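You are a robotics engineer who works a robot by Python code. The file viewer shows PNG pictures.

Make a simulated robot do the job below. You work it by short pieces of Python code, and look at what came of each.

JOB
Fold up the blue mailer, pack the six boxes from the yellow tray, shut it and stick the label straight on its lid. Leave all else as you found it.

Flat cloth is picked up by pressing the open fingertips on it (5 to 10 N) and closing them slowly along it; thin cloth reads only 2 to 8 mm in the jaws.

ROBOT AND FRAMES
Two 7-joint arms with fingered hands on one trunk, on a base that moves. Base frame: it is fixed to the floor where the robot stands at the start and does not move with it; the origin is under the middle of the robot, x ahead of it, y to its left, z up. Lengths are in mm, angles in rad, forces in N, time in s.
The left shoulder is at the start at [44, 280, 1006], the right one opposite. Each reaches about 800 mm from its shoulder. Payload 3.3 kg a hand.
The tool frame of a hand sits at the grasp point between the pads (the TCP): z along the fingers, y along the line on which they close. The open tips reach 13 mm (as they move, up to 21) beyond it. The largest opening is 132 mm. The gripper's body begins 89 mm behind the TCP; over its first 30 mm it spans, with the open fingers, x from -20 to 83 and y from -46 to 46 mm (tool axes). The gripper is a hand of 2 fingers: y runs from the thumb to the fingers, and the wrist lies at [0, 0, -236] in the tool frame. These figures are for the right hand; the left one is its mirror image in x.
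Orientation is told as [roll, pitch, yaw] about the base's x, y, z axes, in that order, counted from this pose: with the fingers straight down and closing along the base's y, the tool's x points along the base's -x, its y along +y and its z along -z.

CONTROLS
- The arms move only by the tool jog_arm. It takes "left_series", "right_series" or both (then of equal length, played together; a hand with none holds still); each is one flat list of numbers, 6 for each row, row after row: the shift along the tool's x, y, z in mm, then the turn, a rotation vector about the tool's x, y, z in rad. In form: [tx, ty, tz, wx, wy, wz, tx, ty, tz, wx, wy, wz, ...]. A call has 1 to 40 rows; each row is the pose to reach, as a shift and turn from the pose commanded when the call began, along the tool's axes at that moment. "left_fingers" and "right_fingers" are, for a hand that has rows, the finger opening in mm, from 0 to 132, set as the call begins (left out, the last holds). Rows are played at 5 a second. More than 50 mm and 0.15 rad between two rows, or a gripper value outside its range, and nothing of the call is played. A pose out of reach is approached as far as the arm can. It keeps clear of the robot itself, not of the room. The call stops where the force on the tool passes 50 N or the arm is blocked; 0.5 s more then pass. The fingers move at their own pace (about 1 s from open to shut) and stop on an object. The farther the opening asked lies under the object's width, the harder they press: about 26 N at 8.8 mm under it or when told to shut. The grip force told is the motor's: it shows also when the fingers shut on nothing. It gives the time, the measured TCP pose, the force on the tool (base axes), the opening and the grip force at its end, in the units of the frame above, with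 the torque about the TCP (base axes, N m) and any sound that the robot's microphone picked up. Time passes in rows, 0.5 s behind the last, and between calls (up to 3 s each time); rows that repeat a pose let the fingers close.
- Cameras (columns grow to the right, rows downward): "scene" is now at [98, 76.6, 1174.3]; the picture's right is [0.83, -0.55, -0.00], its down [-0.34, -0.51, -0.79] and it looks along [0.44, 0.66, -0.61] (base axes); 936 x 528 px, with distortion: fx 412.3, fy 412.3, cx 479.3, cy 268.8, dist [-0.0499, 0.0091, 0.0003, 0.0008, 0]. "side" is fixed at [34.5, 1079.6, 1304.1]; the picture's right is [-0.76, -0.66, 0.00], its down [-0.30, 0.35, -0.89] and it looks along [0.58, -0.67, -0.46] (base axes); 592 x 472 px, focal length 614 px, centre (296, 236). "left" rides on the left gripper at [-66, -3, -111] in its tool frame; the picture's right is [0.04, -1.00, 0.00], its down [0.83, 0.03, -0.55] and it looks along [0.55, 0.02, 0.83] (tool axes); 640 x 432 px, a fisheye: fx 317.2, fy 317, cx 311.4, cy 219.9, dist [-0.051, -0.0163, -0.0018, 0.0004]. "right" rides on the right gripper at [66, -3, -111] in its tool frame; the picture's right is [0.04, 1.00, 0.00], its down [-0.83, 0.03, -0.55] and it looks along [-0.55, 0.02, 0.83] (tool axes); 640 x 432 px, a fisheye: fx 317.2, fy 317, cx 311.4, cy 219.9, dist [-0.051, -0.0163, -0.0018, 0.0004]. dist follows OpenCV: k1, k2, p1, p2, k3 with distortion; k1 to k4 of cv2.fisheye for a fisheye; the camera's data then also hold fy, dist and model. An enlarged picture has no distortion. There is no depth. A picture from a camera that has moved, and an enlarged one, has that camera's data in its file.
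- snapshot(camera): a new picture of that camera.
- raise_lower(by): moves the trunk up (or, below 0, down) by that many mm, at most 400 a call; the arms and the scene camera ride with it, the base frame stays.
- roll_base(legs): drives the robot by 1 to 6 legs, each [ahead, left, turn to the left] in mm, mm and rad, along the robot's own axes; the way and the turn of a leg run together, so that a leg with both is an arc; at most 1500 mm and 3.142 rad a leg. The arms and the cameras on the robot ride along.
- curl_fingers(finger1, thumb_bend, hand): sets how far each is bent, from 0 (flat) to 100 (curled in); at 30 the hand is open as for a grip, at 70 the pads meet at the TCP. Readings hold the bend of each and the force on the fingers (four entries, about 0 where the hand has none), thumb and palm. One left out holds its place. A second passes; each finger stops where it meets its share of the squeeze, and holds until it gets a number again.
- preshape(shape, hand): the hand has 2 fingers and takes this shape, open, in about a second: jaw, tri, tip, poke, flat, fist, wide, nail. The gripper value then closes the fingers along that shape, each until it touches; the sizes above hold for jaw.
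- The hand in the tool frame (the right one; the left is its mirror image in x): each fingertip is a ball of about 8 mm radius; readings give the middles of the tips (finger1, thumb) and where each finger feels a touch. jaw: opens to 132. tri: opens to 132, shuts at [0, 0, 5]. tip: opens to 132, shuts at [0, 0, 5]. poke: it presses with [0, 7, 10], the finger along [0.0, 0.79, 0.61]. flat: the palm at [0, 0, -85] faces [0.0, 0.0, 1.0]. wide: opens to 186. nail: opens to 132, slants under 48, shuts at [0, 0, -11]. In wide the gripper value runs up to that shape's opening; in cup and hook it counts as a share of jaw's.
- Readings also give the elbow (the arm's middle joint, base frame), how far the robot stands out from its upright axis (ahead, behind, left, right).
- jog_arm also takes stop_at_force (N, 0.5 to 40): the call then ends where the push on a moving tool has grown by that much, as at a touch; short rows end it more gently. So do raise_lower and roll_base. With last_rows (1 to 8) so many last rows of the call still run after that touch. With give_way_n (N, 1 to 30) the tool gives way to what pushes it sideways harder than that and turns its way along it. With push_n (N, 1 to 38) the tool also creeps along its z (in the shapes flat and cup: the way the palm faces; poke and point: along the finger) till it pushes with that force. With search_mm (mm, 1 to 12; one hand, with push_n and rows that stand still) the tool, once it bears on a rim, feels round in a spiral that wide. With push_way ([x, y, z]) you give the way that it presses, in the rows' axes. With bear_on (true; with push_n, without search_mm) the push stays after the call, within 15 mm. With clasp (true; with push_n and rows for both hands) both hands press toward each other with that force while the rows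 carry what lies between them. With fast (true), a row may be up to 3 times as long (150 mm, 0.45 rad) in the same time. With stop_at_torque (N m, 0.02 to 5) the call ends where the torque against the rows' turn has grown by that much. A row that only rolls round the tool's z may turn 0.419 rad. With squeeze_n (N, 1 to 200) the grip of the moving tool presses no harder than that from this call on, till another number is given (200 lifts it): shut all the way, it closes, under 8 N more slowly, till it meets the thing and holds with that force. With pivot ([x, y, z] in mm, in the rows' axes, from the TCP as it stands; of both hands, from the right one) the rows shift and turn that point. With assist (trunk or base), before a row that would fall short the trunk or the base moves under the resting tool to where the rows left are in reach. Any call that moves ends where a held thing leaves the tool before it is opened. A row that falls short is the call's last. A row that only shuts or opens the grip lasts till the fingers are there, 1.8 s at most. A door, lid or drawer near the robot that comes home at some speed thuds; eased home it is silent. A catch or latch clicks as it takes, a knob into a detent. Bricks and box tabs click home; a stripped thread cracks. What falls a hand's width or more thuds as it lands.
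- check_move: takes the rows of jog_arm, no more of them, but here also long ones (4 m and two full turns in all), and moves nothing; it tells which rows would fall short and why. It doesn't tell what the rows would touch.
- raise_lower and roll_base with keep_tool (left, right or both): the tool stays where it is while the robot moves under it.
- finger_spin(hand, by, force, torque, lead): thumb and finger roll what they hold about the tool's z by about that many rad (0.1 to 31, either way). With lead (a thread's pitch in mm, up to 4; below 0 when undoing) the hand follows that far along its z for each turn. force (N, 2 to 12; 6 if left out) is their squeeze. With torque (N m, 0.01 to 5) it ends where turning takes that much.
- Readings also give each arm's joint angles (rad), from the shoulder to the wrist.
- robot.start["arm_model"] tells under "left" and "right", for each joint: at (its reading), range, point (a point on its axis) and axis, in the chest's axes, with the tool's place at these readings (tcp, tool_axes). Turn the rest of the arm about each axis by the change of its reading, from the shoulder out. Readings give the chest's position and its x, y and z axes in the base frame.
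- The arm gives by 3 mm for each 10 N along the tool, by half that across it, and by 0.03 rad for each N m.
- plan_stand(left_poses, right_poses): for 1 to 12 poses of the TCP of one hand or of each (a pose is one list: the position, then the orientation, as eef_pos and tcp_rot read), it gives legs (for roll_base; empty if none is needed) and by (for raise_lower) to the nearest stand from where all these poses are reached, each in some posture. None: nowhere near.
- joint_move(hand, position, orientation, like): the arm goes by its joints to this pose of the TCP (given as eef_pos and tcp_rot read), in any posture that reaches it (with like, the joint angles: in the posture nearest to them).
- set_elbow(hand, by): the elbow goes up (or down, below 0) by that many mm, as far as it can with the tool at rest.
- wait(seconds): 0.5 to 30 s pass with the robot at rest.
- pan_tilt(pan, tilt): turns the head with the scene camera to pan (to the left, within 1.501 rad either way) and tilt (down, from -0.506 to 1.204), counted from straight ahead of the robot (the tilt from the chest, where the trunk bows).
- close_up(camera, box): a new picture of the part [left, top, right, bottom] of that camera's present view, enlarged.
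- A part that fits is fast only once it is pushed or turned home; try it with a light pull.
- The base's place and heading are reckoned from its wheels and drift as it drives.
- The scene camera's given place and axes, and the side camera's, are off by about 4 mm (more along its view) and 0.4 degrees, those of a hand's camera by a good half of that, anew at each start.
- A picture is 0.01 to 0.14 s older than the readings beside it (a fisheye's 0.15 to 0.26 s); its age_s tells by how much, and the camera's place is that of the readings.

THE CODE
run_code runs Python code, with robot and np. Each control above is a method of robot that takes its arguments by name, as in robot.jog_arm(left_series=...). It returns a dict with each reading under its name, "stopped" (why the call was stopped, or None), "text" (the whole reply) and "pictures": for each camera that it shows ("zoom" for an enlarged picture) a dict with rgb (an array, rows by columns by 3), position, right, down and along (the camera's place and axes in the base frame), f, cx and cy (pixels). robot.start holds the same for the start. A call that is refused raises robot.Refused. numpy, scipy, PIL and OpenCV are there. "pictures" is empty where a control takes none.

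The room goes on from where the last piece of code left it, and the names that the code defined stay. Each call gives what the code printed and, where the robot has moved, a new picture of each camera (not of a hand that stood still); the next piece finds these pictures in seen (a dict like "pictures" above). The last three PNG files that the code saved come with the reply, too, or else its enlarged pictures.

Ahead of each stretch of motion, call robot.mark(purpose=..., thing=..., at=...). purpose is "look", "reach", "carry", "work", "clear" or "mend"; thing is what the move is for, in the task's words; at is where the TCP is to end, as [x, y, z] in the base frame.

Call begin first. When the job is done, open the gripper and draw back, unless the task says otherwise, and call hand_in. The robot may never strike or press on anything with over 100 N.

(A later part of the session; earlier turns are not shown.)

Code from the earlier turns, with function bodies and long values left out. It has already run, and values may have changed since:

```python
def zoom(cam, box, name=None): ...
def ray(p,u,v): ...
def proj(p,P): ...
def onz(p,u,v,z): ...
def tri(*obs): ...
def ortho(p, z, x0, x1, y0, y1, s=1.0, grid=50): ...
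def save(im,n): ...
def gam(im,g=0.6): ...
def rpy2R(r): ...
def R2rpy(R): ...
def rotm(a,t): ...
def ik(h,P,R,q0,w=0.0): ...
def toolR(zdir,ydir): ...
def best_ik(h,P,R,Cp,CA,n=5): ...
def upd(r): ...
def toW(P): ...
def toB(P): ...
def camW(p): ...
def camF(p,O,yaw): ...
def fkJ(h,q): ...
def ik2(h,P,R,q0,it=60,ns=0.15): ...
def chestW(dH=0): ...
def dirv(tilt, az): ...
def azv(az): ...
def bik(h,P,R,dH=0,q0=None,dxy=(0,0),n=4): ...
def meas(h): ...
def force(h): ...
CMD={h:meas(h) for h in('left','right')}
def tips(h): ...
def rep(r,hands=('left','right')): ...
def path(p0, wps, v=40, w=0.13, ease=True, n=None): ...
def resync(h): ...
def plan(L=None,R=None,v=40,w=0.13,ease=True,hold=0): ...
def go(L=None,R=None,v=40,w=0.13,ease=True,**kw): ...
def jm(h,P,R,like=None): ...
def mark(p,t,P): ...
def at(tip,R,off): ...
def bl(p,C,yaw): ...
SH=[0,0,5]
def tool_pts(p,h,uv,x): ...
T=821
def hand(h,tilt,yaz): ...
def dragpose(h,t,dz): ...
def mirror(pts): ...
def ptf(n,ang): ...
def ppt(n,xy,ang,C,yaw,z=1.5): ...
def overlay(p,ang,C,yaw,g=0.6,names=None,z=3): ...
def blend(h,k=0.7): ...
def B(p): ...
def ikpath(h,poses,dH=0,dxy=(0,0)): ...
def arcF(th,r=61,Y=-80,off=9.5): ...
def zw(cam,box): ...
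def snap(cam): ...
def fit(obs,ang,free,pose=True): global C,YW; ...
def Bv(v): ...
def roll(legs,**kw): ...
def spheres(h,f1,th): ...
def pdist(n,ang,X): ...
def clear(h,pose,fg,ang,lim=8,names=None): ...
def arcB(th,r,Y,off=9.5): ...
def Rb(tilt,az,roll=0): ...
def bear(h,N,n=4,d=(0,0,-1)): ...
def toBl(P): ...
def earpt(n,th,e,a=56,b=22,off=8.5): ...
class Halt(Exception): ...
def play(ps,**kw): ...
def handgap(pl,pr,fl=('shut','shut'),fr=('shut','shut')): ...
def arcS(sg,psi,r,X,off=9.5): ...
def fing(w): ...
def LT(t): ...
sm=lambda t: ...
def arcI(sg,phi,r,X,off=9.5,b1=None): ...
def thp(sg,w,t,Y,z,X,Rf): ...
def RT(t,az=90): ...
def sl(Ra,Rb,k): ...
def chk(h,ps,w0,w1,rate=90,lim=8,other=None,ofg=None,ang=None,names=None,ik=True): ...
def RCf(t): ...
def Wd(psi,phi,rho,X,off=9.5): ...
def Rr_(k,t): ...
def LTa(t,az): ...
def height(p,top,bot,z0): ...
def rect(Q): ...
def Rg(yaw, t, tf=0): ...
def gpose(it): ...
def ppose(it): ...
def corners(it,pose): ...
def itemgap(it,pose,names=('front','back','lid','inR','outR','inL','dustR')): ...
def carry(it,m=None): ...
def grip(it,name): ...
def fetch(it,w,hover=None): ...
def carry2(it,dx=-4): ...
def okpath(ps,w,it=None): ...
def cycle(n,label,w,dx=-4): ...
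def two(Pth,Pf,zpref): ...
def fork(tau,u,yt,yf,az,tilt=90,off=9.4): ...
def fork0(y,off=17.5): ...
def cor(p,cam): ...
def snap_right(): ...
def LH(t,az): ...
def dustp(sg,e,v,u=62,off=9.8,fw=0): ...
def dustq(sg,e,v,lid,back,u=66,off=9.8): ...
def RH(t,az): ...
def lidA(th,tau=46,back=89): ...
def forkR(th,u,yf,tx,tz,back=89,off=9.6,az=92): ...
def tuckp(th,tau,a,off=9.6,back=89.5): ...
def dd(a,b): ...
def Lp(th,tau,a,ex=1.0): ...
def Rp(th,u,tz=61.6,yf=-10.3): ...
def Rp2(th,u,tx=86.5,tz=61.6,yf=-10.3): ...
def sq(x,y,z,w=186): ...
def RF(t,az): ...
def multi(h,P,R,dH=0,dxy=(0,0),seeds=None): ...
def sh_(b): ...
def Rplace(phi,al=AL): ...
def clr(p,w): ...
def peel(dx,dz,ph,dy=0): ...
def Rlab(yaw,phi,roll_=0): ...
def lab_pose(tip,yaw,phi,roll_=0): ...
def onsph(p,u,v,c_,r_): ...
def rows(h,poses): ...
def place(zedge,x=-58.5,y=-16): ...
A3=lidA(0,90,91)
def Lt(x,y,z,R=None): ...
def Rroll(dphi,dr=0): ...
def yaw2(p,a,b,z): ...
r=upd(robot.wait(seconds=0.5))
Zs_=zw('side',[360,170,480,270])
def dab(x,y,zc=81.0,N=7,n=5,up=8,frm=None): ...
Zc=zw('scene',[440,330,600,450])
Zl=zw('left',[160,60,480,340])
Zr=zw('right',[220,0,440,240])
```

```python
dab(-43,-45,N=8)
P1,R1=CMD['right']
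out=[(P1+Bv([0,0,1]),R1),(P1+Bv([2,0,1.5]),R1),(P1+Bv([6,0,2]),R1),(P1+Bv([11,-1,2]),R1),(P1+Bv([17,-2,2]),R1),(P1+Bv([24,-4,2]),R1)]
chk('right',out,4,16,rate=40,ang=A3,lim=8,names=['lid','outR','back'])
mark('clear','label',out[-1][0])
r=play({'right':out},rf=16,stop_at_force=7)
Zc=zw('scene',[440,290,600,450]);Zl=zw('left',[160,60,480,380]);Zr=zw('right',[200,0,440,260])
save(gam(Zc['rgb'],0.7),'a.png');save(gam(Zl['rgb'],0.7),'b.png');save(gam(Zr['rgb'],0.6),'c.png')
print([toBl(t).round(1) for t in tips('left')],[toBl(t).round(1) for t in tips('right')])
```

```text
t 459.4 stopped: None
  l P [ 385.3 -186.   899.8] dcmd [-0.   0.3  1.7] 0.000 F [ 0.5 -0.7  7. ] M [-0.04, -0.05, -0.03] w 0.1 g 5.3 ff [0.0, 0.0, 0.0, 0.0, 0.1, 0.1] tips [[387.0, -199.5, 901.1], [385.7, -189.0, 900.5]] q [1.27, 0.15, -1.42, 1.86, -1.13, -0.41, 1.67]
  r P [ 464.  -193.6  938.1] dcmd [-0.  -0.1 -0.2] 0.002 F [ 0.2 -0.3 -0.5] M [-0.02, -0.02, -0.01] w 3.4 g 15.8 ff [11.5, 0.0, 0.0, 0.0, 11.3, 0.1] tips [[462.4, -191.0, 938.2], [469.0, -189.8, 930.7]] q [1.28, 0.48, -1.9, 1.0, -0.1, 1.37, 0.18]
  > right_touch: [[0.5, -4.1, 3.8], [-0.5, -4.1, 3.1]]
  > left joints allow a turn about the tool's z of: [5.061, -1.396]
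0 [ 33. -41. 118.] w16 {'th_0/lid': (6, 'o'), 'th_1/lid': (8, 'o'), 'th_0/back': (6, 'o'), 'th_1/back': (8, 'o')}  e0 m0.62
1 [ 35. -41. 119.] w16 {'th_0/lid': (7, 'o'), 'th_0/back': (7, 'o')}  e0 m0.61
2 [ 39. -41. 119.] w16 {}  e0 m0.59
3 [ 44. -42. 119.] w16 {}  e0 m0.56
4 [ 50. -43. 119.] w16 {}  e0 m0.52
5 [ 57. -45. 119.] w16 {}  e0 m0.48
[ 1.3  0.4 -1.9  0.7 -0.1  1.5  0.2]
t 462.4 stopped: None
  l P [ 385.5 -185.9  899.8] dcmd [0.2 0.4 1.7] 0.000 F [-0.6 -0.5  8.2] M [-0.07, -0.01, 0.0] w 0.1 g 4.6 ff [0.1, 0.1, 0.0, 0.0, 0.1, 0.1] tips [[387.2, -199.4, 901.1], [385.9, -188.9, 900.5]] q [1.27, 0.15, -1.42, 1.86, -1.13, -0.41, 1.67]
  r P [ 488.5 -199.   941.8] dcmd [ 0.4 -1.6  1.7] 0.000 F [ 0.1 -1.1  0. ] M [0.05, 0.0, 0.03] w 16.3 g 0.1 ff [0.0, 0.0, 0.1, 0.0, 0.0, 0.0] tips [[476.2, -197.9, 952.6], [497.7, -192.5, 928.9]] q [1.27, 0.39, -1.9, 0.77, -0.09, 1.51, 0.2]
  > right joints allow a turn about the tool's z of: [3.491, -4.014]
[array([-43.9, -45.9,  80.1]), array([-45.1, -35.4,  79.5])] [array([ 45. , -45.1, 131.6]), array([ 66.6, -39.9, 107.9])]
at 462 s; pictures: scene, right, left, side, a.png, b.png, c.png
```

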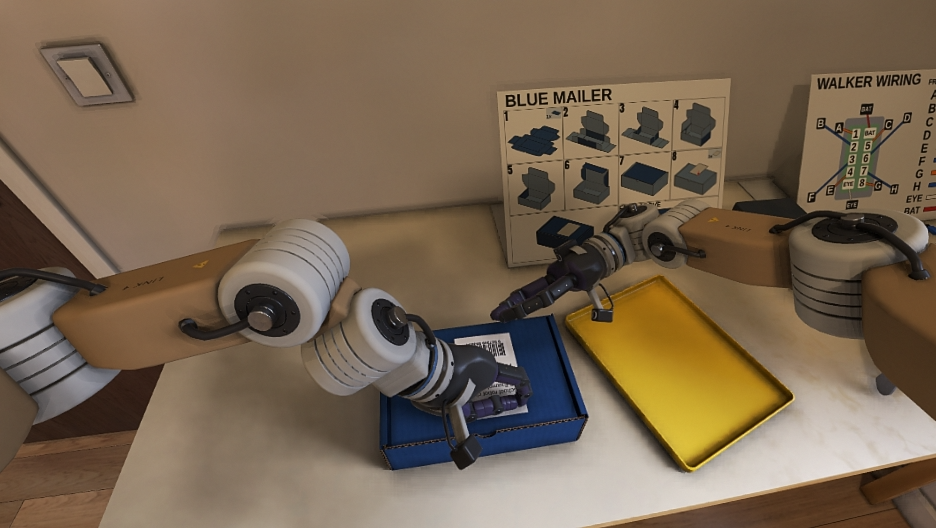

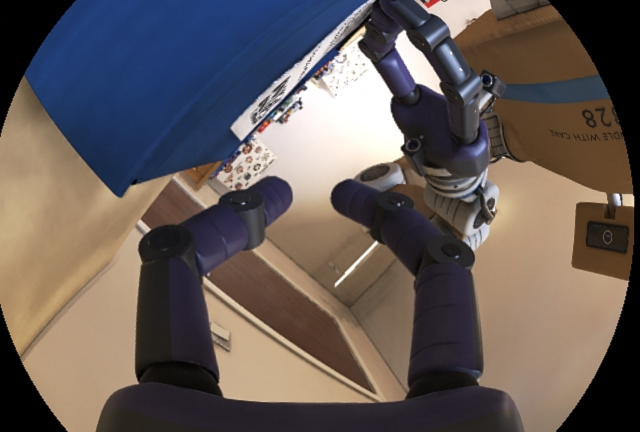

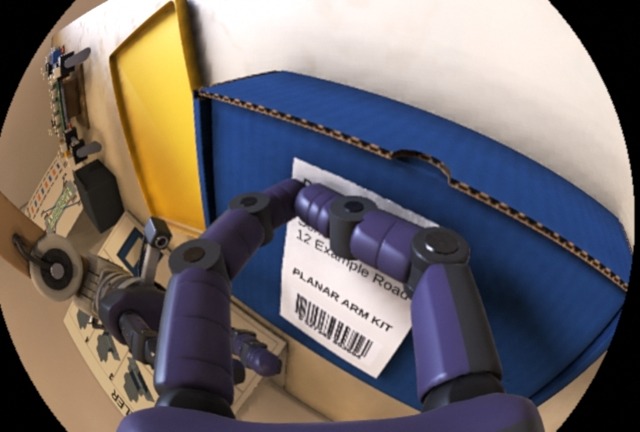

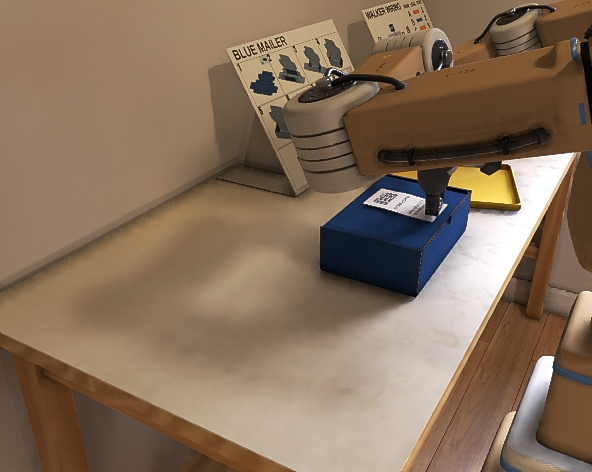

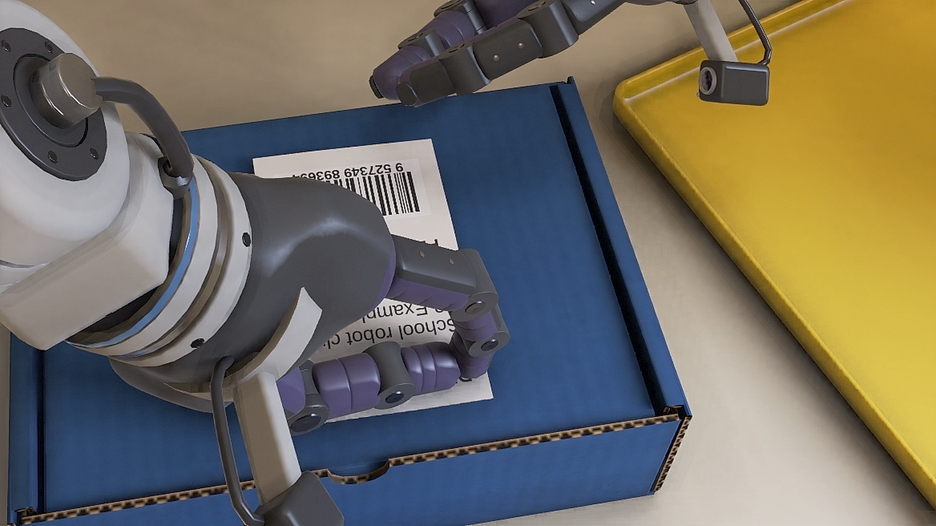

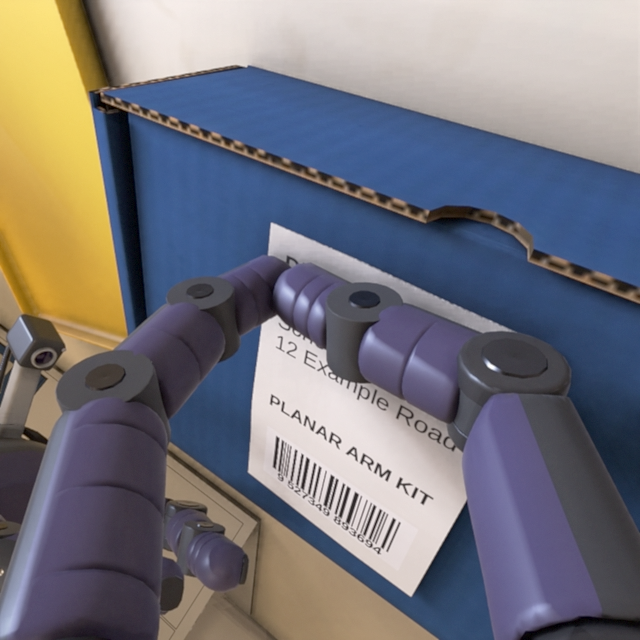

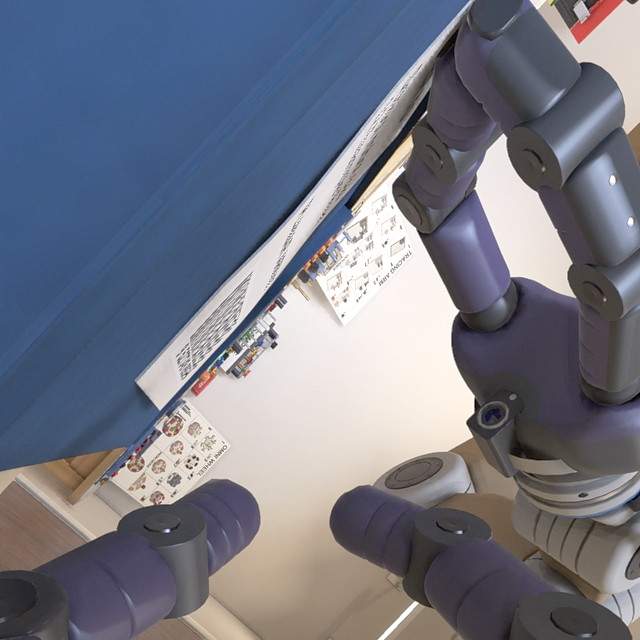

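```python
Rh=RH(40,98);Rc=CMD['right'][1]
wp=[at(B([42,-78,116]),sl(Rc,Rh,0.5),SH),at(B([14,-96,98]),Rh,SH),at(B([12,-96,84]),Rh,SH)]
rp=path(CMD['right'],wp,22,0.135,True)
A3=lidA(-1.5,90,91);A3['front']=90
chk('right',rp,16,0,rate=40,ang=A3,lim=6,names=['lid','outR','brR','back'],other=CMD['left'],ofg=(fing(0),fing(0)))
for x in (-24,12,48): print(handgap(Lt(x,-47,80),rp[-1],(fing(0),fing(0)),(fing(0),fing(0))))
mark('reach','blue mailer',rp[-1][0])
play({'right':rp},rf=0,quiet=True)
bear('right',10,n=4)
print([toBl(t).round(1) for t in tips('left')],[toBl(t).round(1) for t in tips('right')])
```

```text
0 [ 57. -49. 120.] w8 {}  e0 m0.54
1 [ 55. -57. 120.] w0 {}  e0 m0.66
2 [ 52. -65. 120.] w0 {}  e0 m0.70
3 [ 49. -73. 119.] w0 {}  e0 m0.76
4 [ 45. -79. 119.] w0 {}  e0 m0.81
5 [ 41. -84. 118.] w0 {}  e0 m0.82
6 [ 36. -89. 117.] w0 {}  e0 m0.78
7 [ 29. -94. 114.] w0 {}  e0 m0.74
8 [ 22. -97. 110.] w0 {}  e0 m0.70
9 [ 16. -99. 105.] w0 {}  e0 m0.66
10 [ 13. -99.  96.] w0 {}  e0 m0.66
11 [ 12. -99.  88.] w0 {'f1_2/lid': (6, 'o'), 'th_2/lid': (0, 'o'), 'th_1/outR': (1, 'o'), 'th_2/outR': (1, 'i'), 'th_1/brR': (1, 'o'), 'th_2/brR': (0, 'o')}  e0 m0.67
[ 1.6  0.8 -1.8  1.8 -0.8  0.4  0.9]
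(45, 'f1_0', 'f1_0')
(34, 'f1_1', 'f1_1')
(44, 'f1_0', 'f1_0')
t 466.3 stopped: None
  l P [ 385.5 -186.   899.8] dcmd [-0.   0.4  2. ] 0.001 F [1.2 0.7 7.5] M [-0.05, -0.04, 0.04] w 0.1 g 5.2 ff [0.0, 0.0, 0.1, 0.0, 0.0, 0.0] tips [[387.2, -199.5, 901.1], [385.9, -189.0, 900.5]] q [1.27, 0.15, -1.42, 1.86, -1.12, -0.41, 1.67]
  r P [ 443.7 -253.4  907.1] dcmd [ 0.2 -1.8  2.8] 0.000 F [ 0.1 -5.  10.4] M [-0.02, 0.0, 0.0] w 0.1 g 16.0 ff [0.0, 0.0, 0.0, 0.0, 0.1, 0.0] tips [[443.1, -244.5, 906.3], [444.1, -254.7, 902.4]] q [1.64, 0.78, -1.92, 1.79, -0.7, 0.4, 0.96]
  > right joints allow a turn about the tool's z of: [2.094, -4.189]
[array([-43.9, -46. ,  80.1]), array([-45.1, -35.5,  79.5])] [array([ 11.6, -91.5,  85.3]), array([  12.5, -101.7,   81.4])]
at 466 s; pictures: scene, right, side
```

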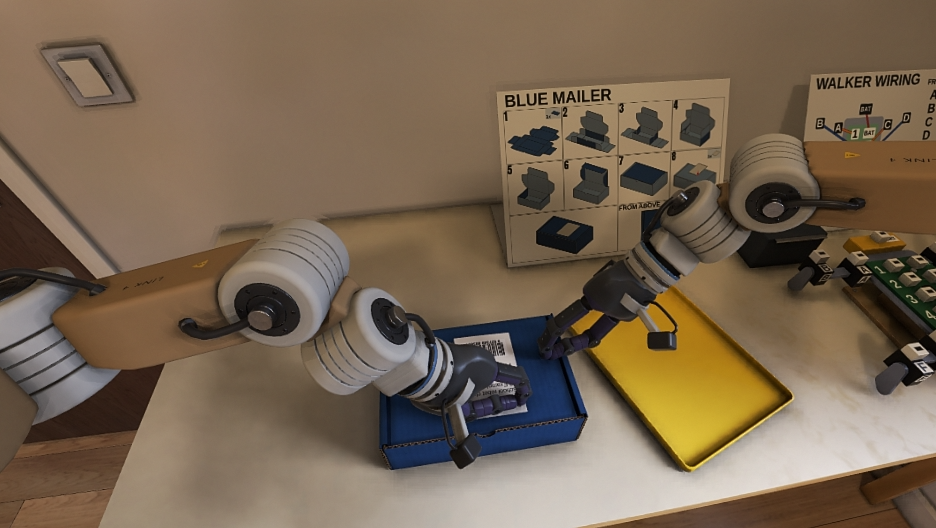

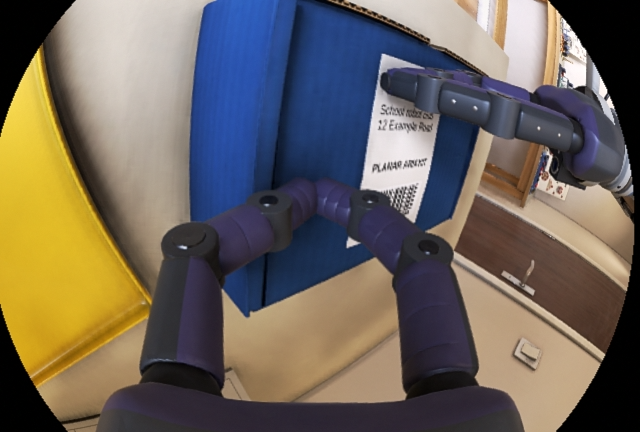

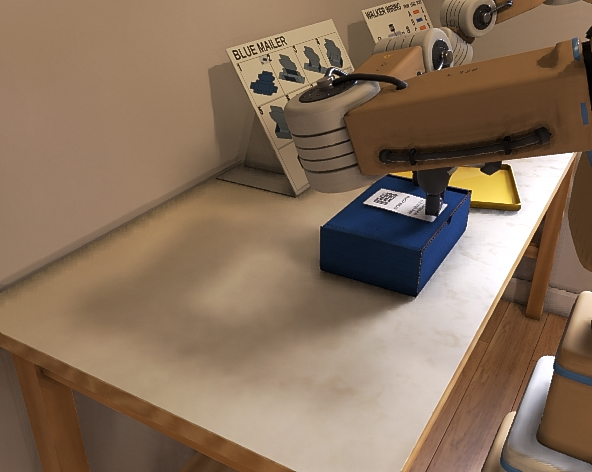

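```python
def wipe(pts,N=7,step=8):
    P0,R=CMD['left'];t0=toBl(tips('left')[0]);cur=t0[:2].copy();ps=[]
    for q_ in pts:
        q_=np.array(q_,float);n=int(np.ceil(np.linalg.norm(q_-cur)/step))
        for i in range(1,n+1):
            x=cur+(q_-cur)*i/n;ps.append((P0+Bv([x[0]-t0[0],x[1]-t0[1],0.027*(x[0]-t0[0])]),R))
        cur=q_
    print(len(ps));mark('work','label',ps[-1][0])
    return play({'left':ps},hold=1,push_n=N,push_way=[float(x) for x in R.T@np.array([0,0,-1.])])
wipe([(-22,-45),(-22,4),(-1,4),(-1,-45)])
print([toBl(t).round(1) for t in tips('left')],[toBl(t).round(1) for t in tips('right')])
Zc=zw('scene',[440,290,600,450]);Zr=zw('right',[280,20,500,260])
save(gam(Zc['rgb'],0.7),'a.png');save(gam(Zr['rgb'],0.8),'c.png')
```

```text
20
t 471.0 stopped: None
  l P [ 428.6 -186.4  901.7] dcmd [-0.1  1.   1.7] 0.000 F [0.3 3.1 6. ] M [0.02, -0.01, -0.01] w 0.1 g 7.5 ff [0.0, 0.0, 0.0, 0.0, 0.0, 0.0] tips [[430.3, -199.9, 903.0], [429.2, -188.4, 902.4]] q [1.29, 0.15, -1.39, 1.68, -1.1, -0.31, 1.52]
  r P [ 443.8 -253.5  906.7] dcmd [ 0.3 -2.   2.4] 0.000 F [-0.4 -1.6 10.3] M [0.01, -0.03, -0.01] w 0.1 g 16.1 ff [0.1, 0.0, 0.0, 0.0, 0.0, 0.0] tips [[443.3, -244.7, 905.9], [444.3, -254.8, 902.0]] q [1.64, 0.78, -1.92, 1.78, -0.7, 0.41, 0.95]
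  > left joints allow a turn about the tool's z of: [5.061, -1.571]
[array([ -0.8, -46.8,  82. ]), array([ -1.8, -35.3,  81.4])] [array([ 11.8, -91.6,  84.9]), array([  12.7, -101.8,   81. ])]
at 471 s; pictures: scene, left, side, a.png, c.png
```

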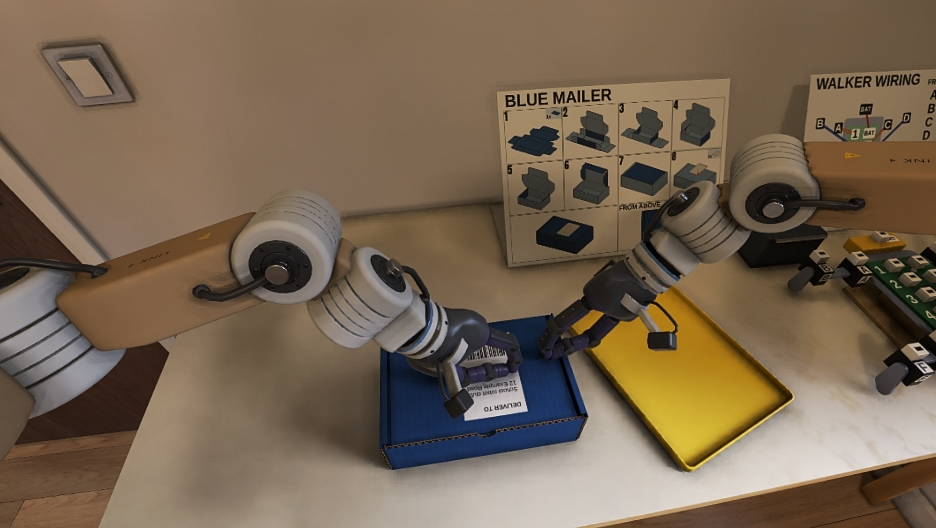

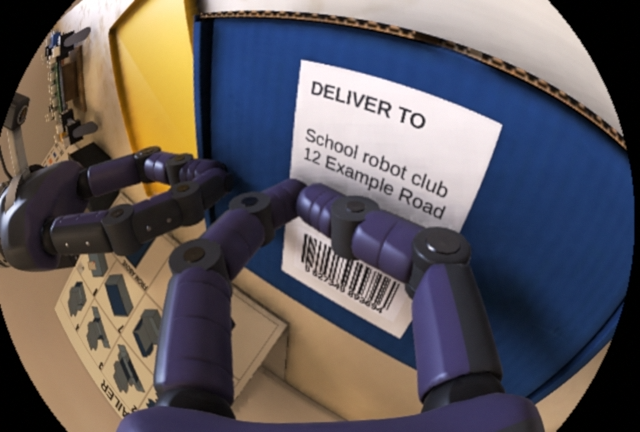

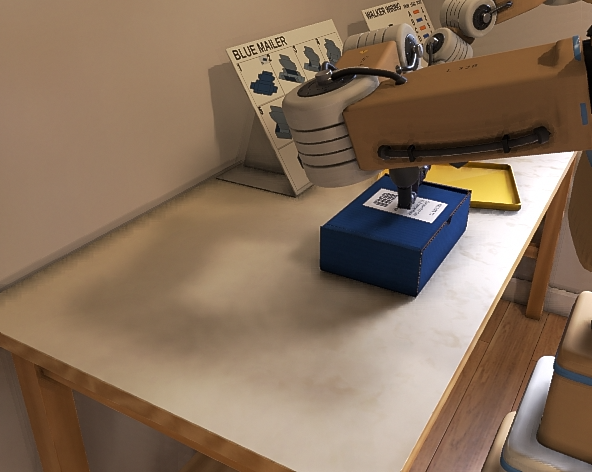

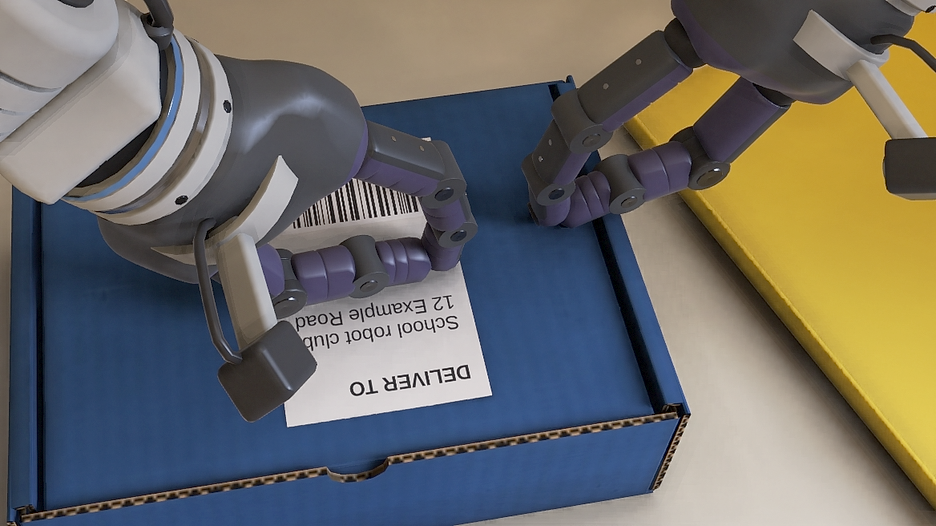

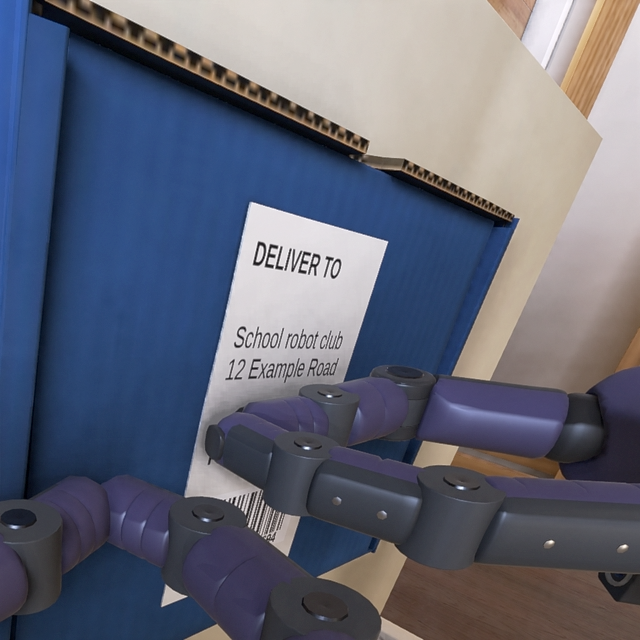

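```python
wipe([(20,-45),(20,4),(44,4),(44,-45)])
print([toBl(t).round(1) for t in tips('left')],[toBl(t).round(1) for t in tips('right')])
Zc=zw('scene',[440,290,600,450]);Zl=zw('left',[240,0,560,300]);Zs_=zw('side',[350,170,470,260])
save(gam(Zc['rgb'],0.7),'a.png');save(gam(Zl['rgb'],0.9),'b.png');save(gam(Zs_['rgb'],0.8),'c.png')
```

```text
20
t 475.4 stopped: None
  l P [ 472.7 -182.3  902.9] dcmd [-0.1  0.8  1.6] 0.000 F [0.1 2.1 5.9] M [0.01, -0.03, 0.03] w 0.1 g 5.4 ff [0.0, 0.0, 0.0, 0.1, 0.1, 0.0] tips [[474.4, -195.8, 904.1], [473.4, -184.3, 903.6]] q [1.31, 0.13, -1.37, 1.48, -1.09, -0.21, 1.36]
  r P [ 443.1 -254.8  905.3] dcmd [-0.7 -2.4  1.2] 0.001 F [-1.1 -4.1 10.2] M [-0.02, -0.01, 0.02] w 0.1 g 15.9 ff [0.1, 0.0, 0.0, 0.1, 0.1, 0.0] tips [[442.5, -246.0, 904.5], [443.5, -256.1, 900.6]] q [1.64, 0.78, -1.92, 1.78, -0.7, 0.4, 0.96]
  > left joints allow a turn about the tool's z of: [5.061, -1.92]
[array([ 43.3, -43. ,  83.1]), array([ 42.3, -31.5,  82.6])] [array([ 11.1, -92.9,  83.5]), array([  11.9, -103.1,   79.6])]
at 475 s; pictures: scene, left, side, a.png, b.png, c.png
```

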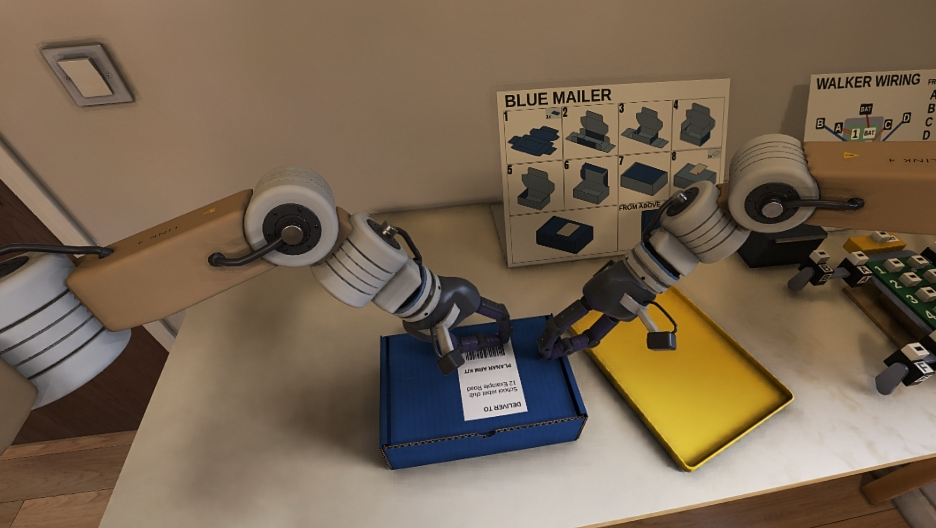

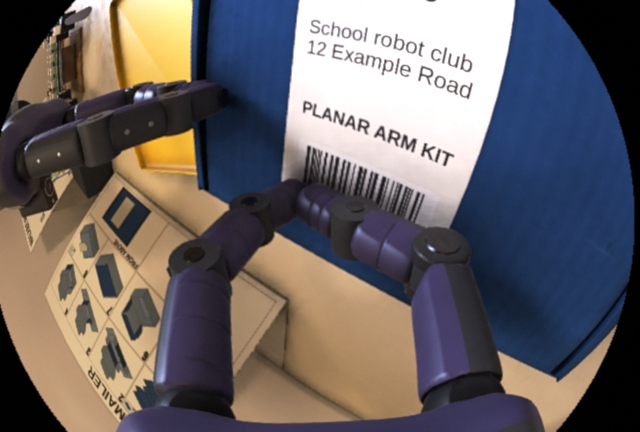

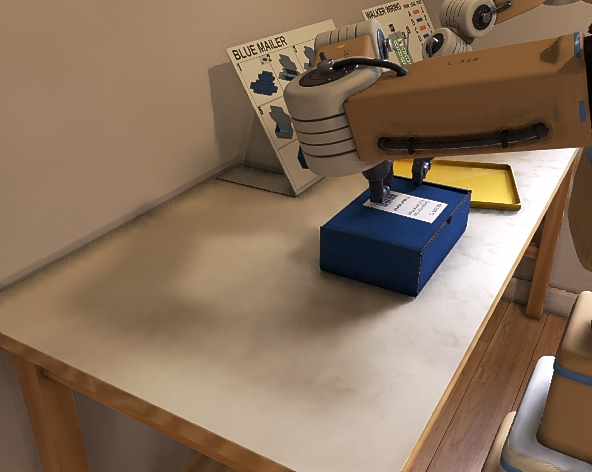

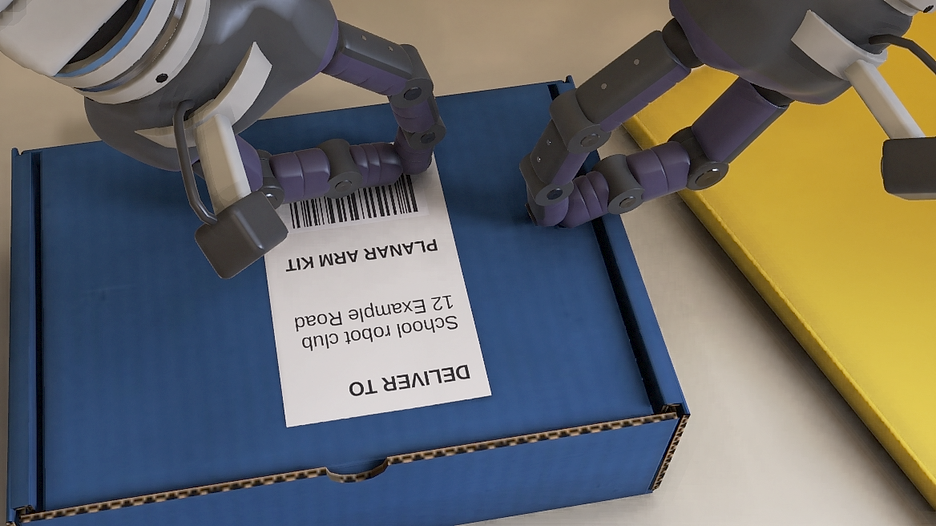

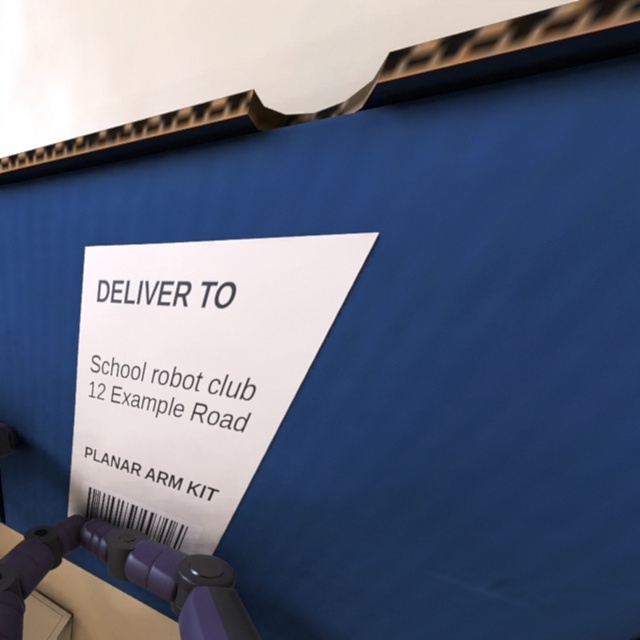

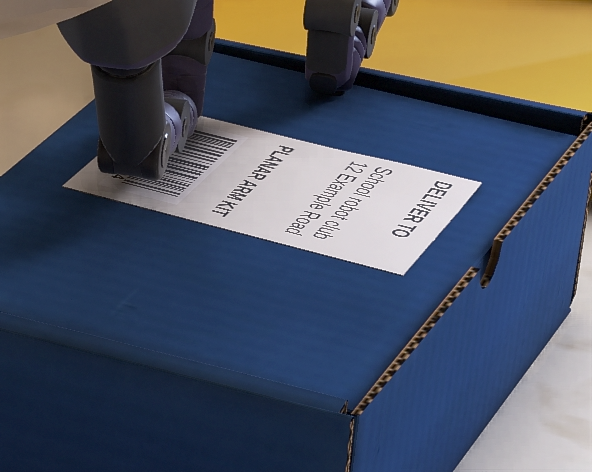

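```python
resync('left');resync('right')
PL,RL_=CMD['left'];PR,RR_=CMD['right']
pl={'left':[(PL+Bv(v),RL_) for v in ([0,1,6],[-2,8,22],[-6,24,42],[-10,44,58])],'right':[(PR+Bv(v),RR_) for v in ([0,0,6],[0,-8,22],[-2,-24,42],[-4,-44,58])]}
mark('clear','blue mailer',pl['right'][-1][0])
play(pl)
Zc=zw('scene',[365,300,605,480]);Zl=zw('left',[200,0,520,320]);Zs_=zw('side',[310,165,480,305]);Zr=zw('right',[220,0,520,300])
save(gam(Zc['rgb'],0.7),'a.png');save(gam(Zr['rgb'],0.8),'b.png');save(gam(Zs_['rgb'],0.7),'c.png')
```

```text
t 476.7 stopped: None
  l P [ 461.8 -140.5  959. ] dcmd [-0.6 -1.3 -0.3] 0.000 F [-0.2 -0.3 -0.8] M [0.01, 0.03, -0.01] w 0.1 g 13.1 ff [0.0, 0.0, 0.0, 0.1, 0.0, 0.0] tips [[464.4, -152.3, 959.3], [462.3, -142.0, 958.0]] q [1.39, 0.26, -1.26, 1.7, -1.24, -0.15, 1.51]
  r P [ 439.2 -296.5  960.8] dcmd [-0.2  0.8  0.2] 0.000 F [-0.3 -0.7  0. ] M [-0.03, -0.02, 0.02] w 0.1 g 16.1 ff [0.0, 0.0, 0.0, 0.0, 0.1, 0.0] tips [[437.8, -288.7, 960.3], [439.1, -297.3, 954.6]] q [1.78, 0.92, -1.88, 1.85, -0.83, 0.53, 0.94]
  > left joints allow a turn about the tool's z of: [5.061, -1.571]
  > right joints allow a turn about the tool's z of: [2.094, -4.014]
at 477 s; pictures: scene, right, left, side, a.png, b.png, c.png
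```

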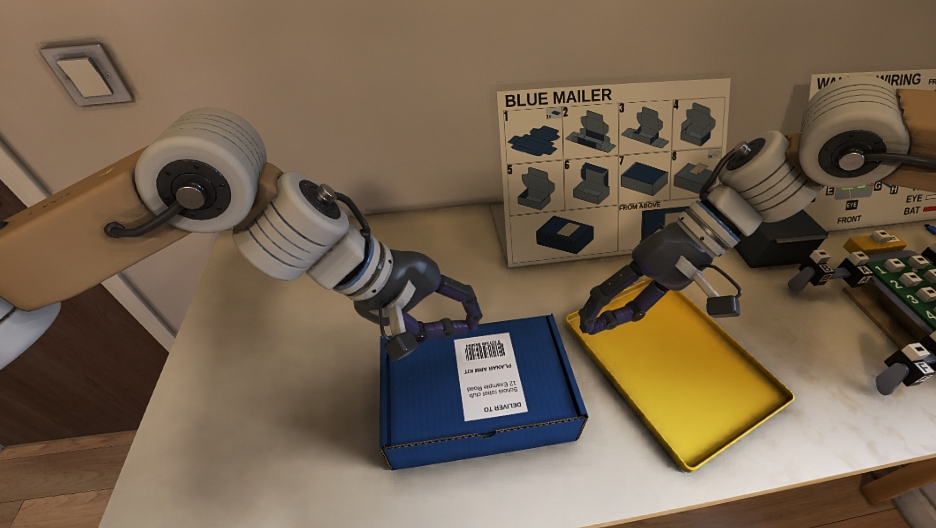

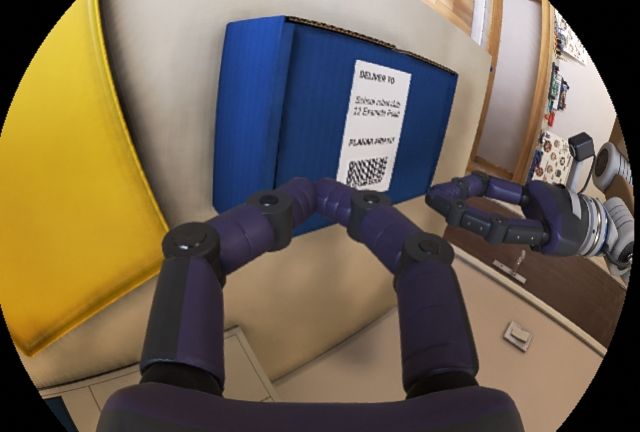

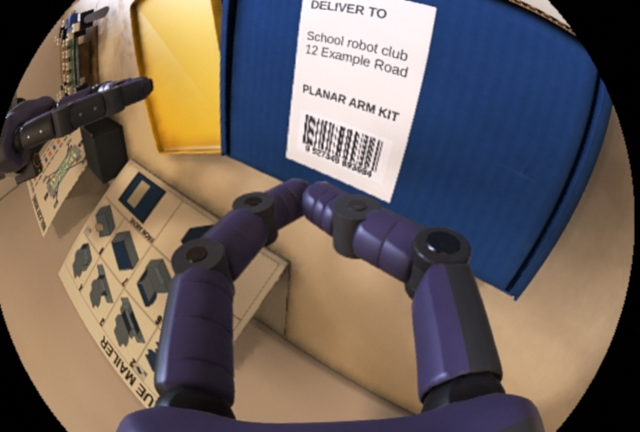

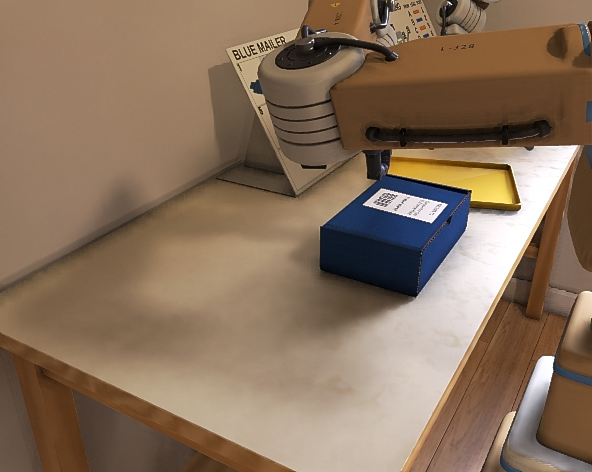

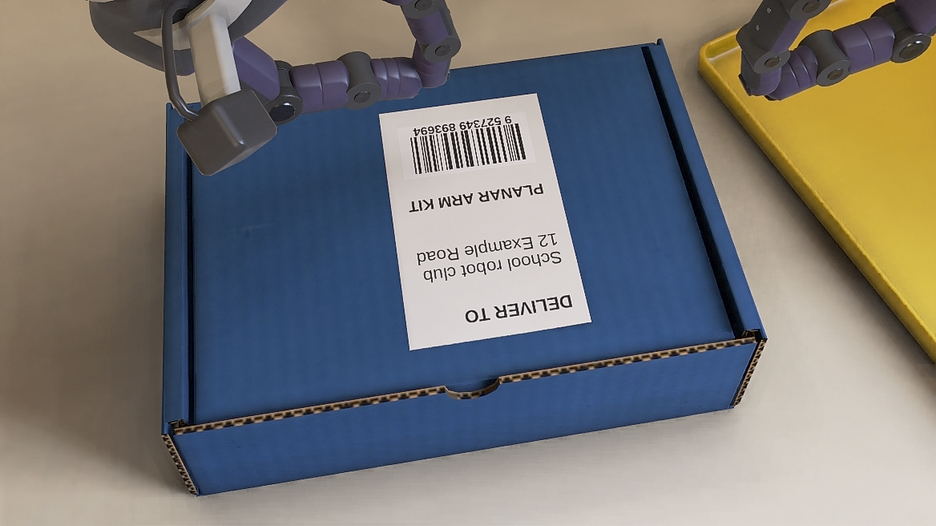

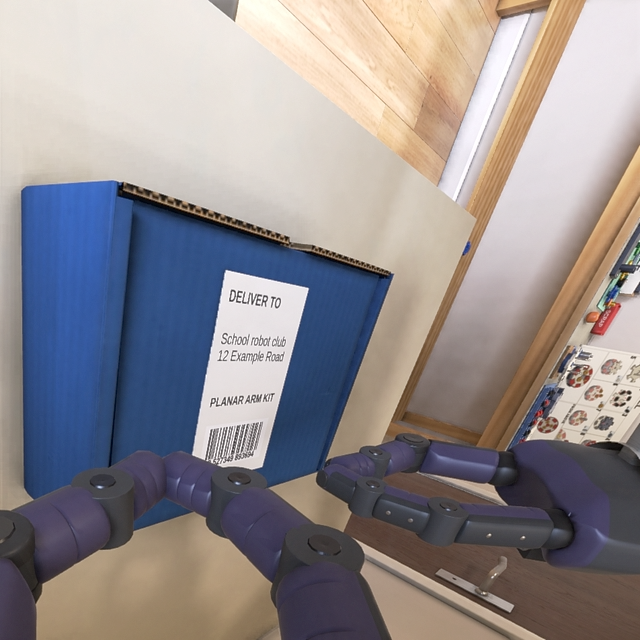

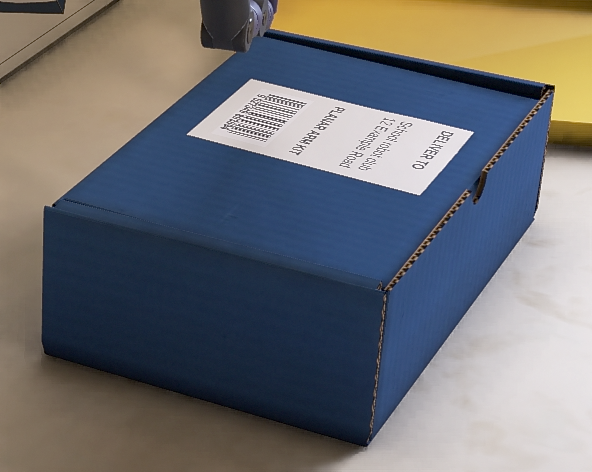

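```python
Q={k:tri((Zc,*a),(Zs_,*b),(Zr,*c_))[0] if c_ else tri((Zc,*a),(Zs_,*b))[0] for k,a,b,c_ in [('FL',(410,350),(419,195),(309,287)),('FR',(591,321),(474,131),(225,270)),('BL',(378,113),(187,134),(261,466)),('BR',(537,93),(251,80),None)]}
for k in Q: print(k,toBl(Q[k]).round(1))
print(yaw2(Zc,(410,350),(591,321),71),yaw2(Zc,(378,113),(537,93),74.5),yaw2(Zc,(176,431),(755,341),74))
u,v=proj(snap('right'),np.array([ray(Zr,467,247)[0]+ray(Zr,467,247)[1]*1000]))[0]
Zq=zw('right',[int(u-25),int(v-25),int(u+25),int(v+25)]);save(gam(Zq['rgb'],0.8),'a.png')
print(onz(Zr,467,247,0),onz(Zr,467,247,T))
ZD5=zw('scene',[700,170,936,400]);save(gam(ZD5['rgb'],0.7),'b.png')
S0=robot.start['pictures'];save(np.hstack([S0['side']['rgb'],snap('side')['rgb']]),'c.png')
```

```text
FL [-58.4  21.8  72.5]
FR [-58.3 -54.4  73.3]
BL [55.4 21.  75.8]
BR [ 53.7 -53.7  76.8]
(array([-58.4,  22.8,  71. ]), array([-57.9, -53.5,  71. ]), np.float64(0.33)) (array([56.6, 22.8, 74.5]), array([ 56. , -54.2,  74.5]), np.float64(-0.44)) (array([-77.3, 117.1,  74. ]), array([ -78.1, -117.3,   74. ]), np.float64(-0.18))
[ -67.5 2895.4    0. ] [287.6 321.8 821. ]
at 477 s; pictures: a.png, b.png, c.png
```

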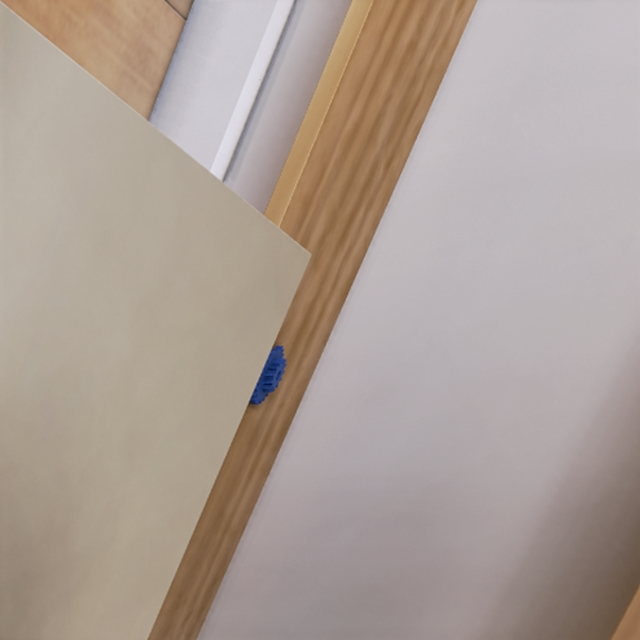

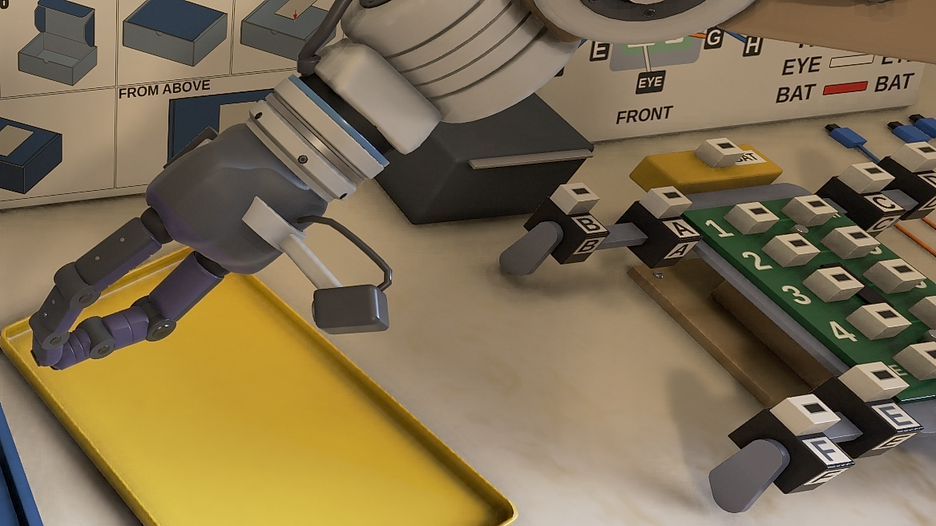

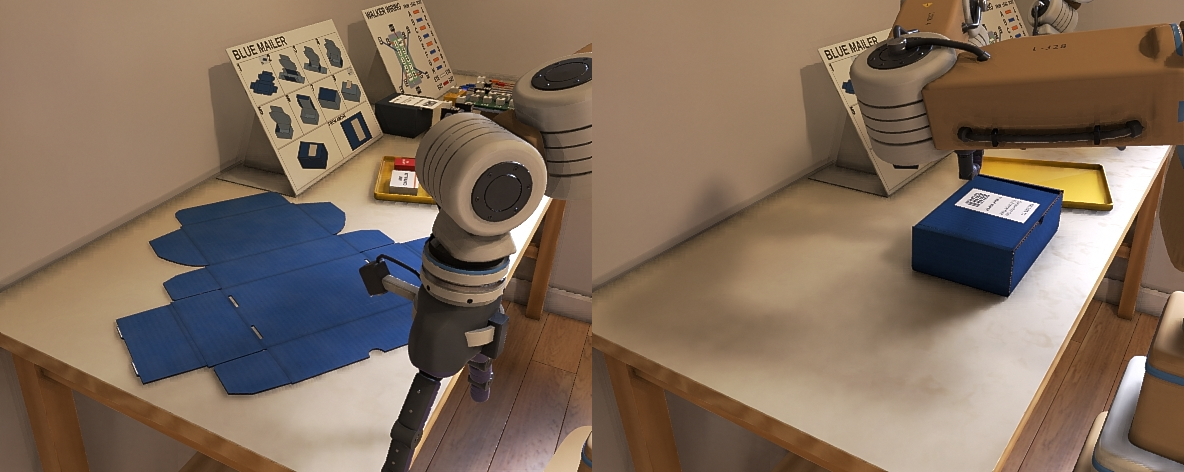

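```python
PL,RL_=CMD['left'];PR,RR_=CMD['right']
pl=plan([(PL+Bv([-8,70,45]),RL_),(PL+Bv([-20,150,85]),RL_)],[(PR+Bv([-4,-45,45]),RR_),(PR+Bv([-10,-95,85]),RR_)],v=30)
t=robot.check_move(left_series=rows('left',pl['left']),right_series=rows('right',pl['right']))['text'];print(t)
mark('clear','blue mailer',pl['right'][-1][0])
play(pl,lf=90,rf=90,squeeze_n=30)
Zc=zw('scene',[365,300,605,480]);Zs_=zw('side',[310,165,480,305])
save(gam(Zc['rgb'],0.7),'a.png');save(gam(Zs_['rgb'],0.7),'b.png')
```

```text
every row is in reach
left fingertips at the last pose, as now bent (base frame): [[466.0, 466.0, 1043.0], [462.0, 476.0, 1043.0]]
right fingertips at the last pose, as now bent (base frame): [[521.0, 87.0, 1047.0], [524.0, 78.0, 1040.0]]
t 478.7 stopped: None
  l P [ 440.    10.4 1044.2] dcmd [-0.8  0.6  0.1] 0.002 F [-0.   0.5 -0.7] M [0.01, -0.0, -0.01] w 87.5 g 0.1 ff [0.0, 0.0, 0.0, 0.0, 0.0, 0.0] tips [[448.4, -36.1, 1069.8], [432.7, 50.6, 1010.5]] q [1.67, 0.78, -1.27, 2.06, -1.24, 0.26, 1.58]
  r P [ 430.7 -390.7 1046.8] dcmd [0.7 1.  1.1] 0.000 F [ 0.2  0.2 -0.4] M [-0.0, -0.01, -0.03] w 86.5 g 0.1 ff [0.1, 0.1, 0.0, 0.0, 0.0, 0.0] tips [[424.1, -347.4, 1076.8], [436.0, -427.0, 1008.6]] q [2.1, 1.08, -1.96, 1.74, -1.16, 0.83, 0.7]
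  > left joints allow a turn about the tool's z of: [4.538, -1.396]
  > right joints allow a turn about the tool's z of: [2.269, -3.84]
at 479 s; pictures: scene, right, left, side, a.png, b.png
```

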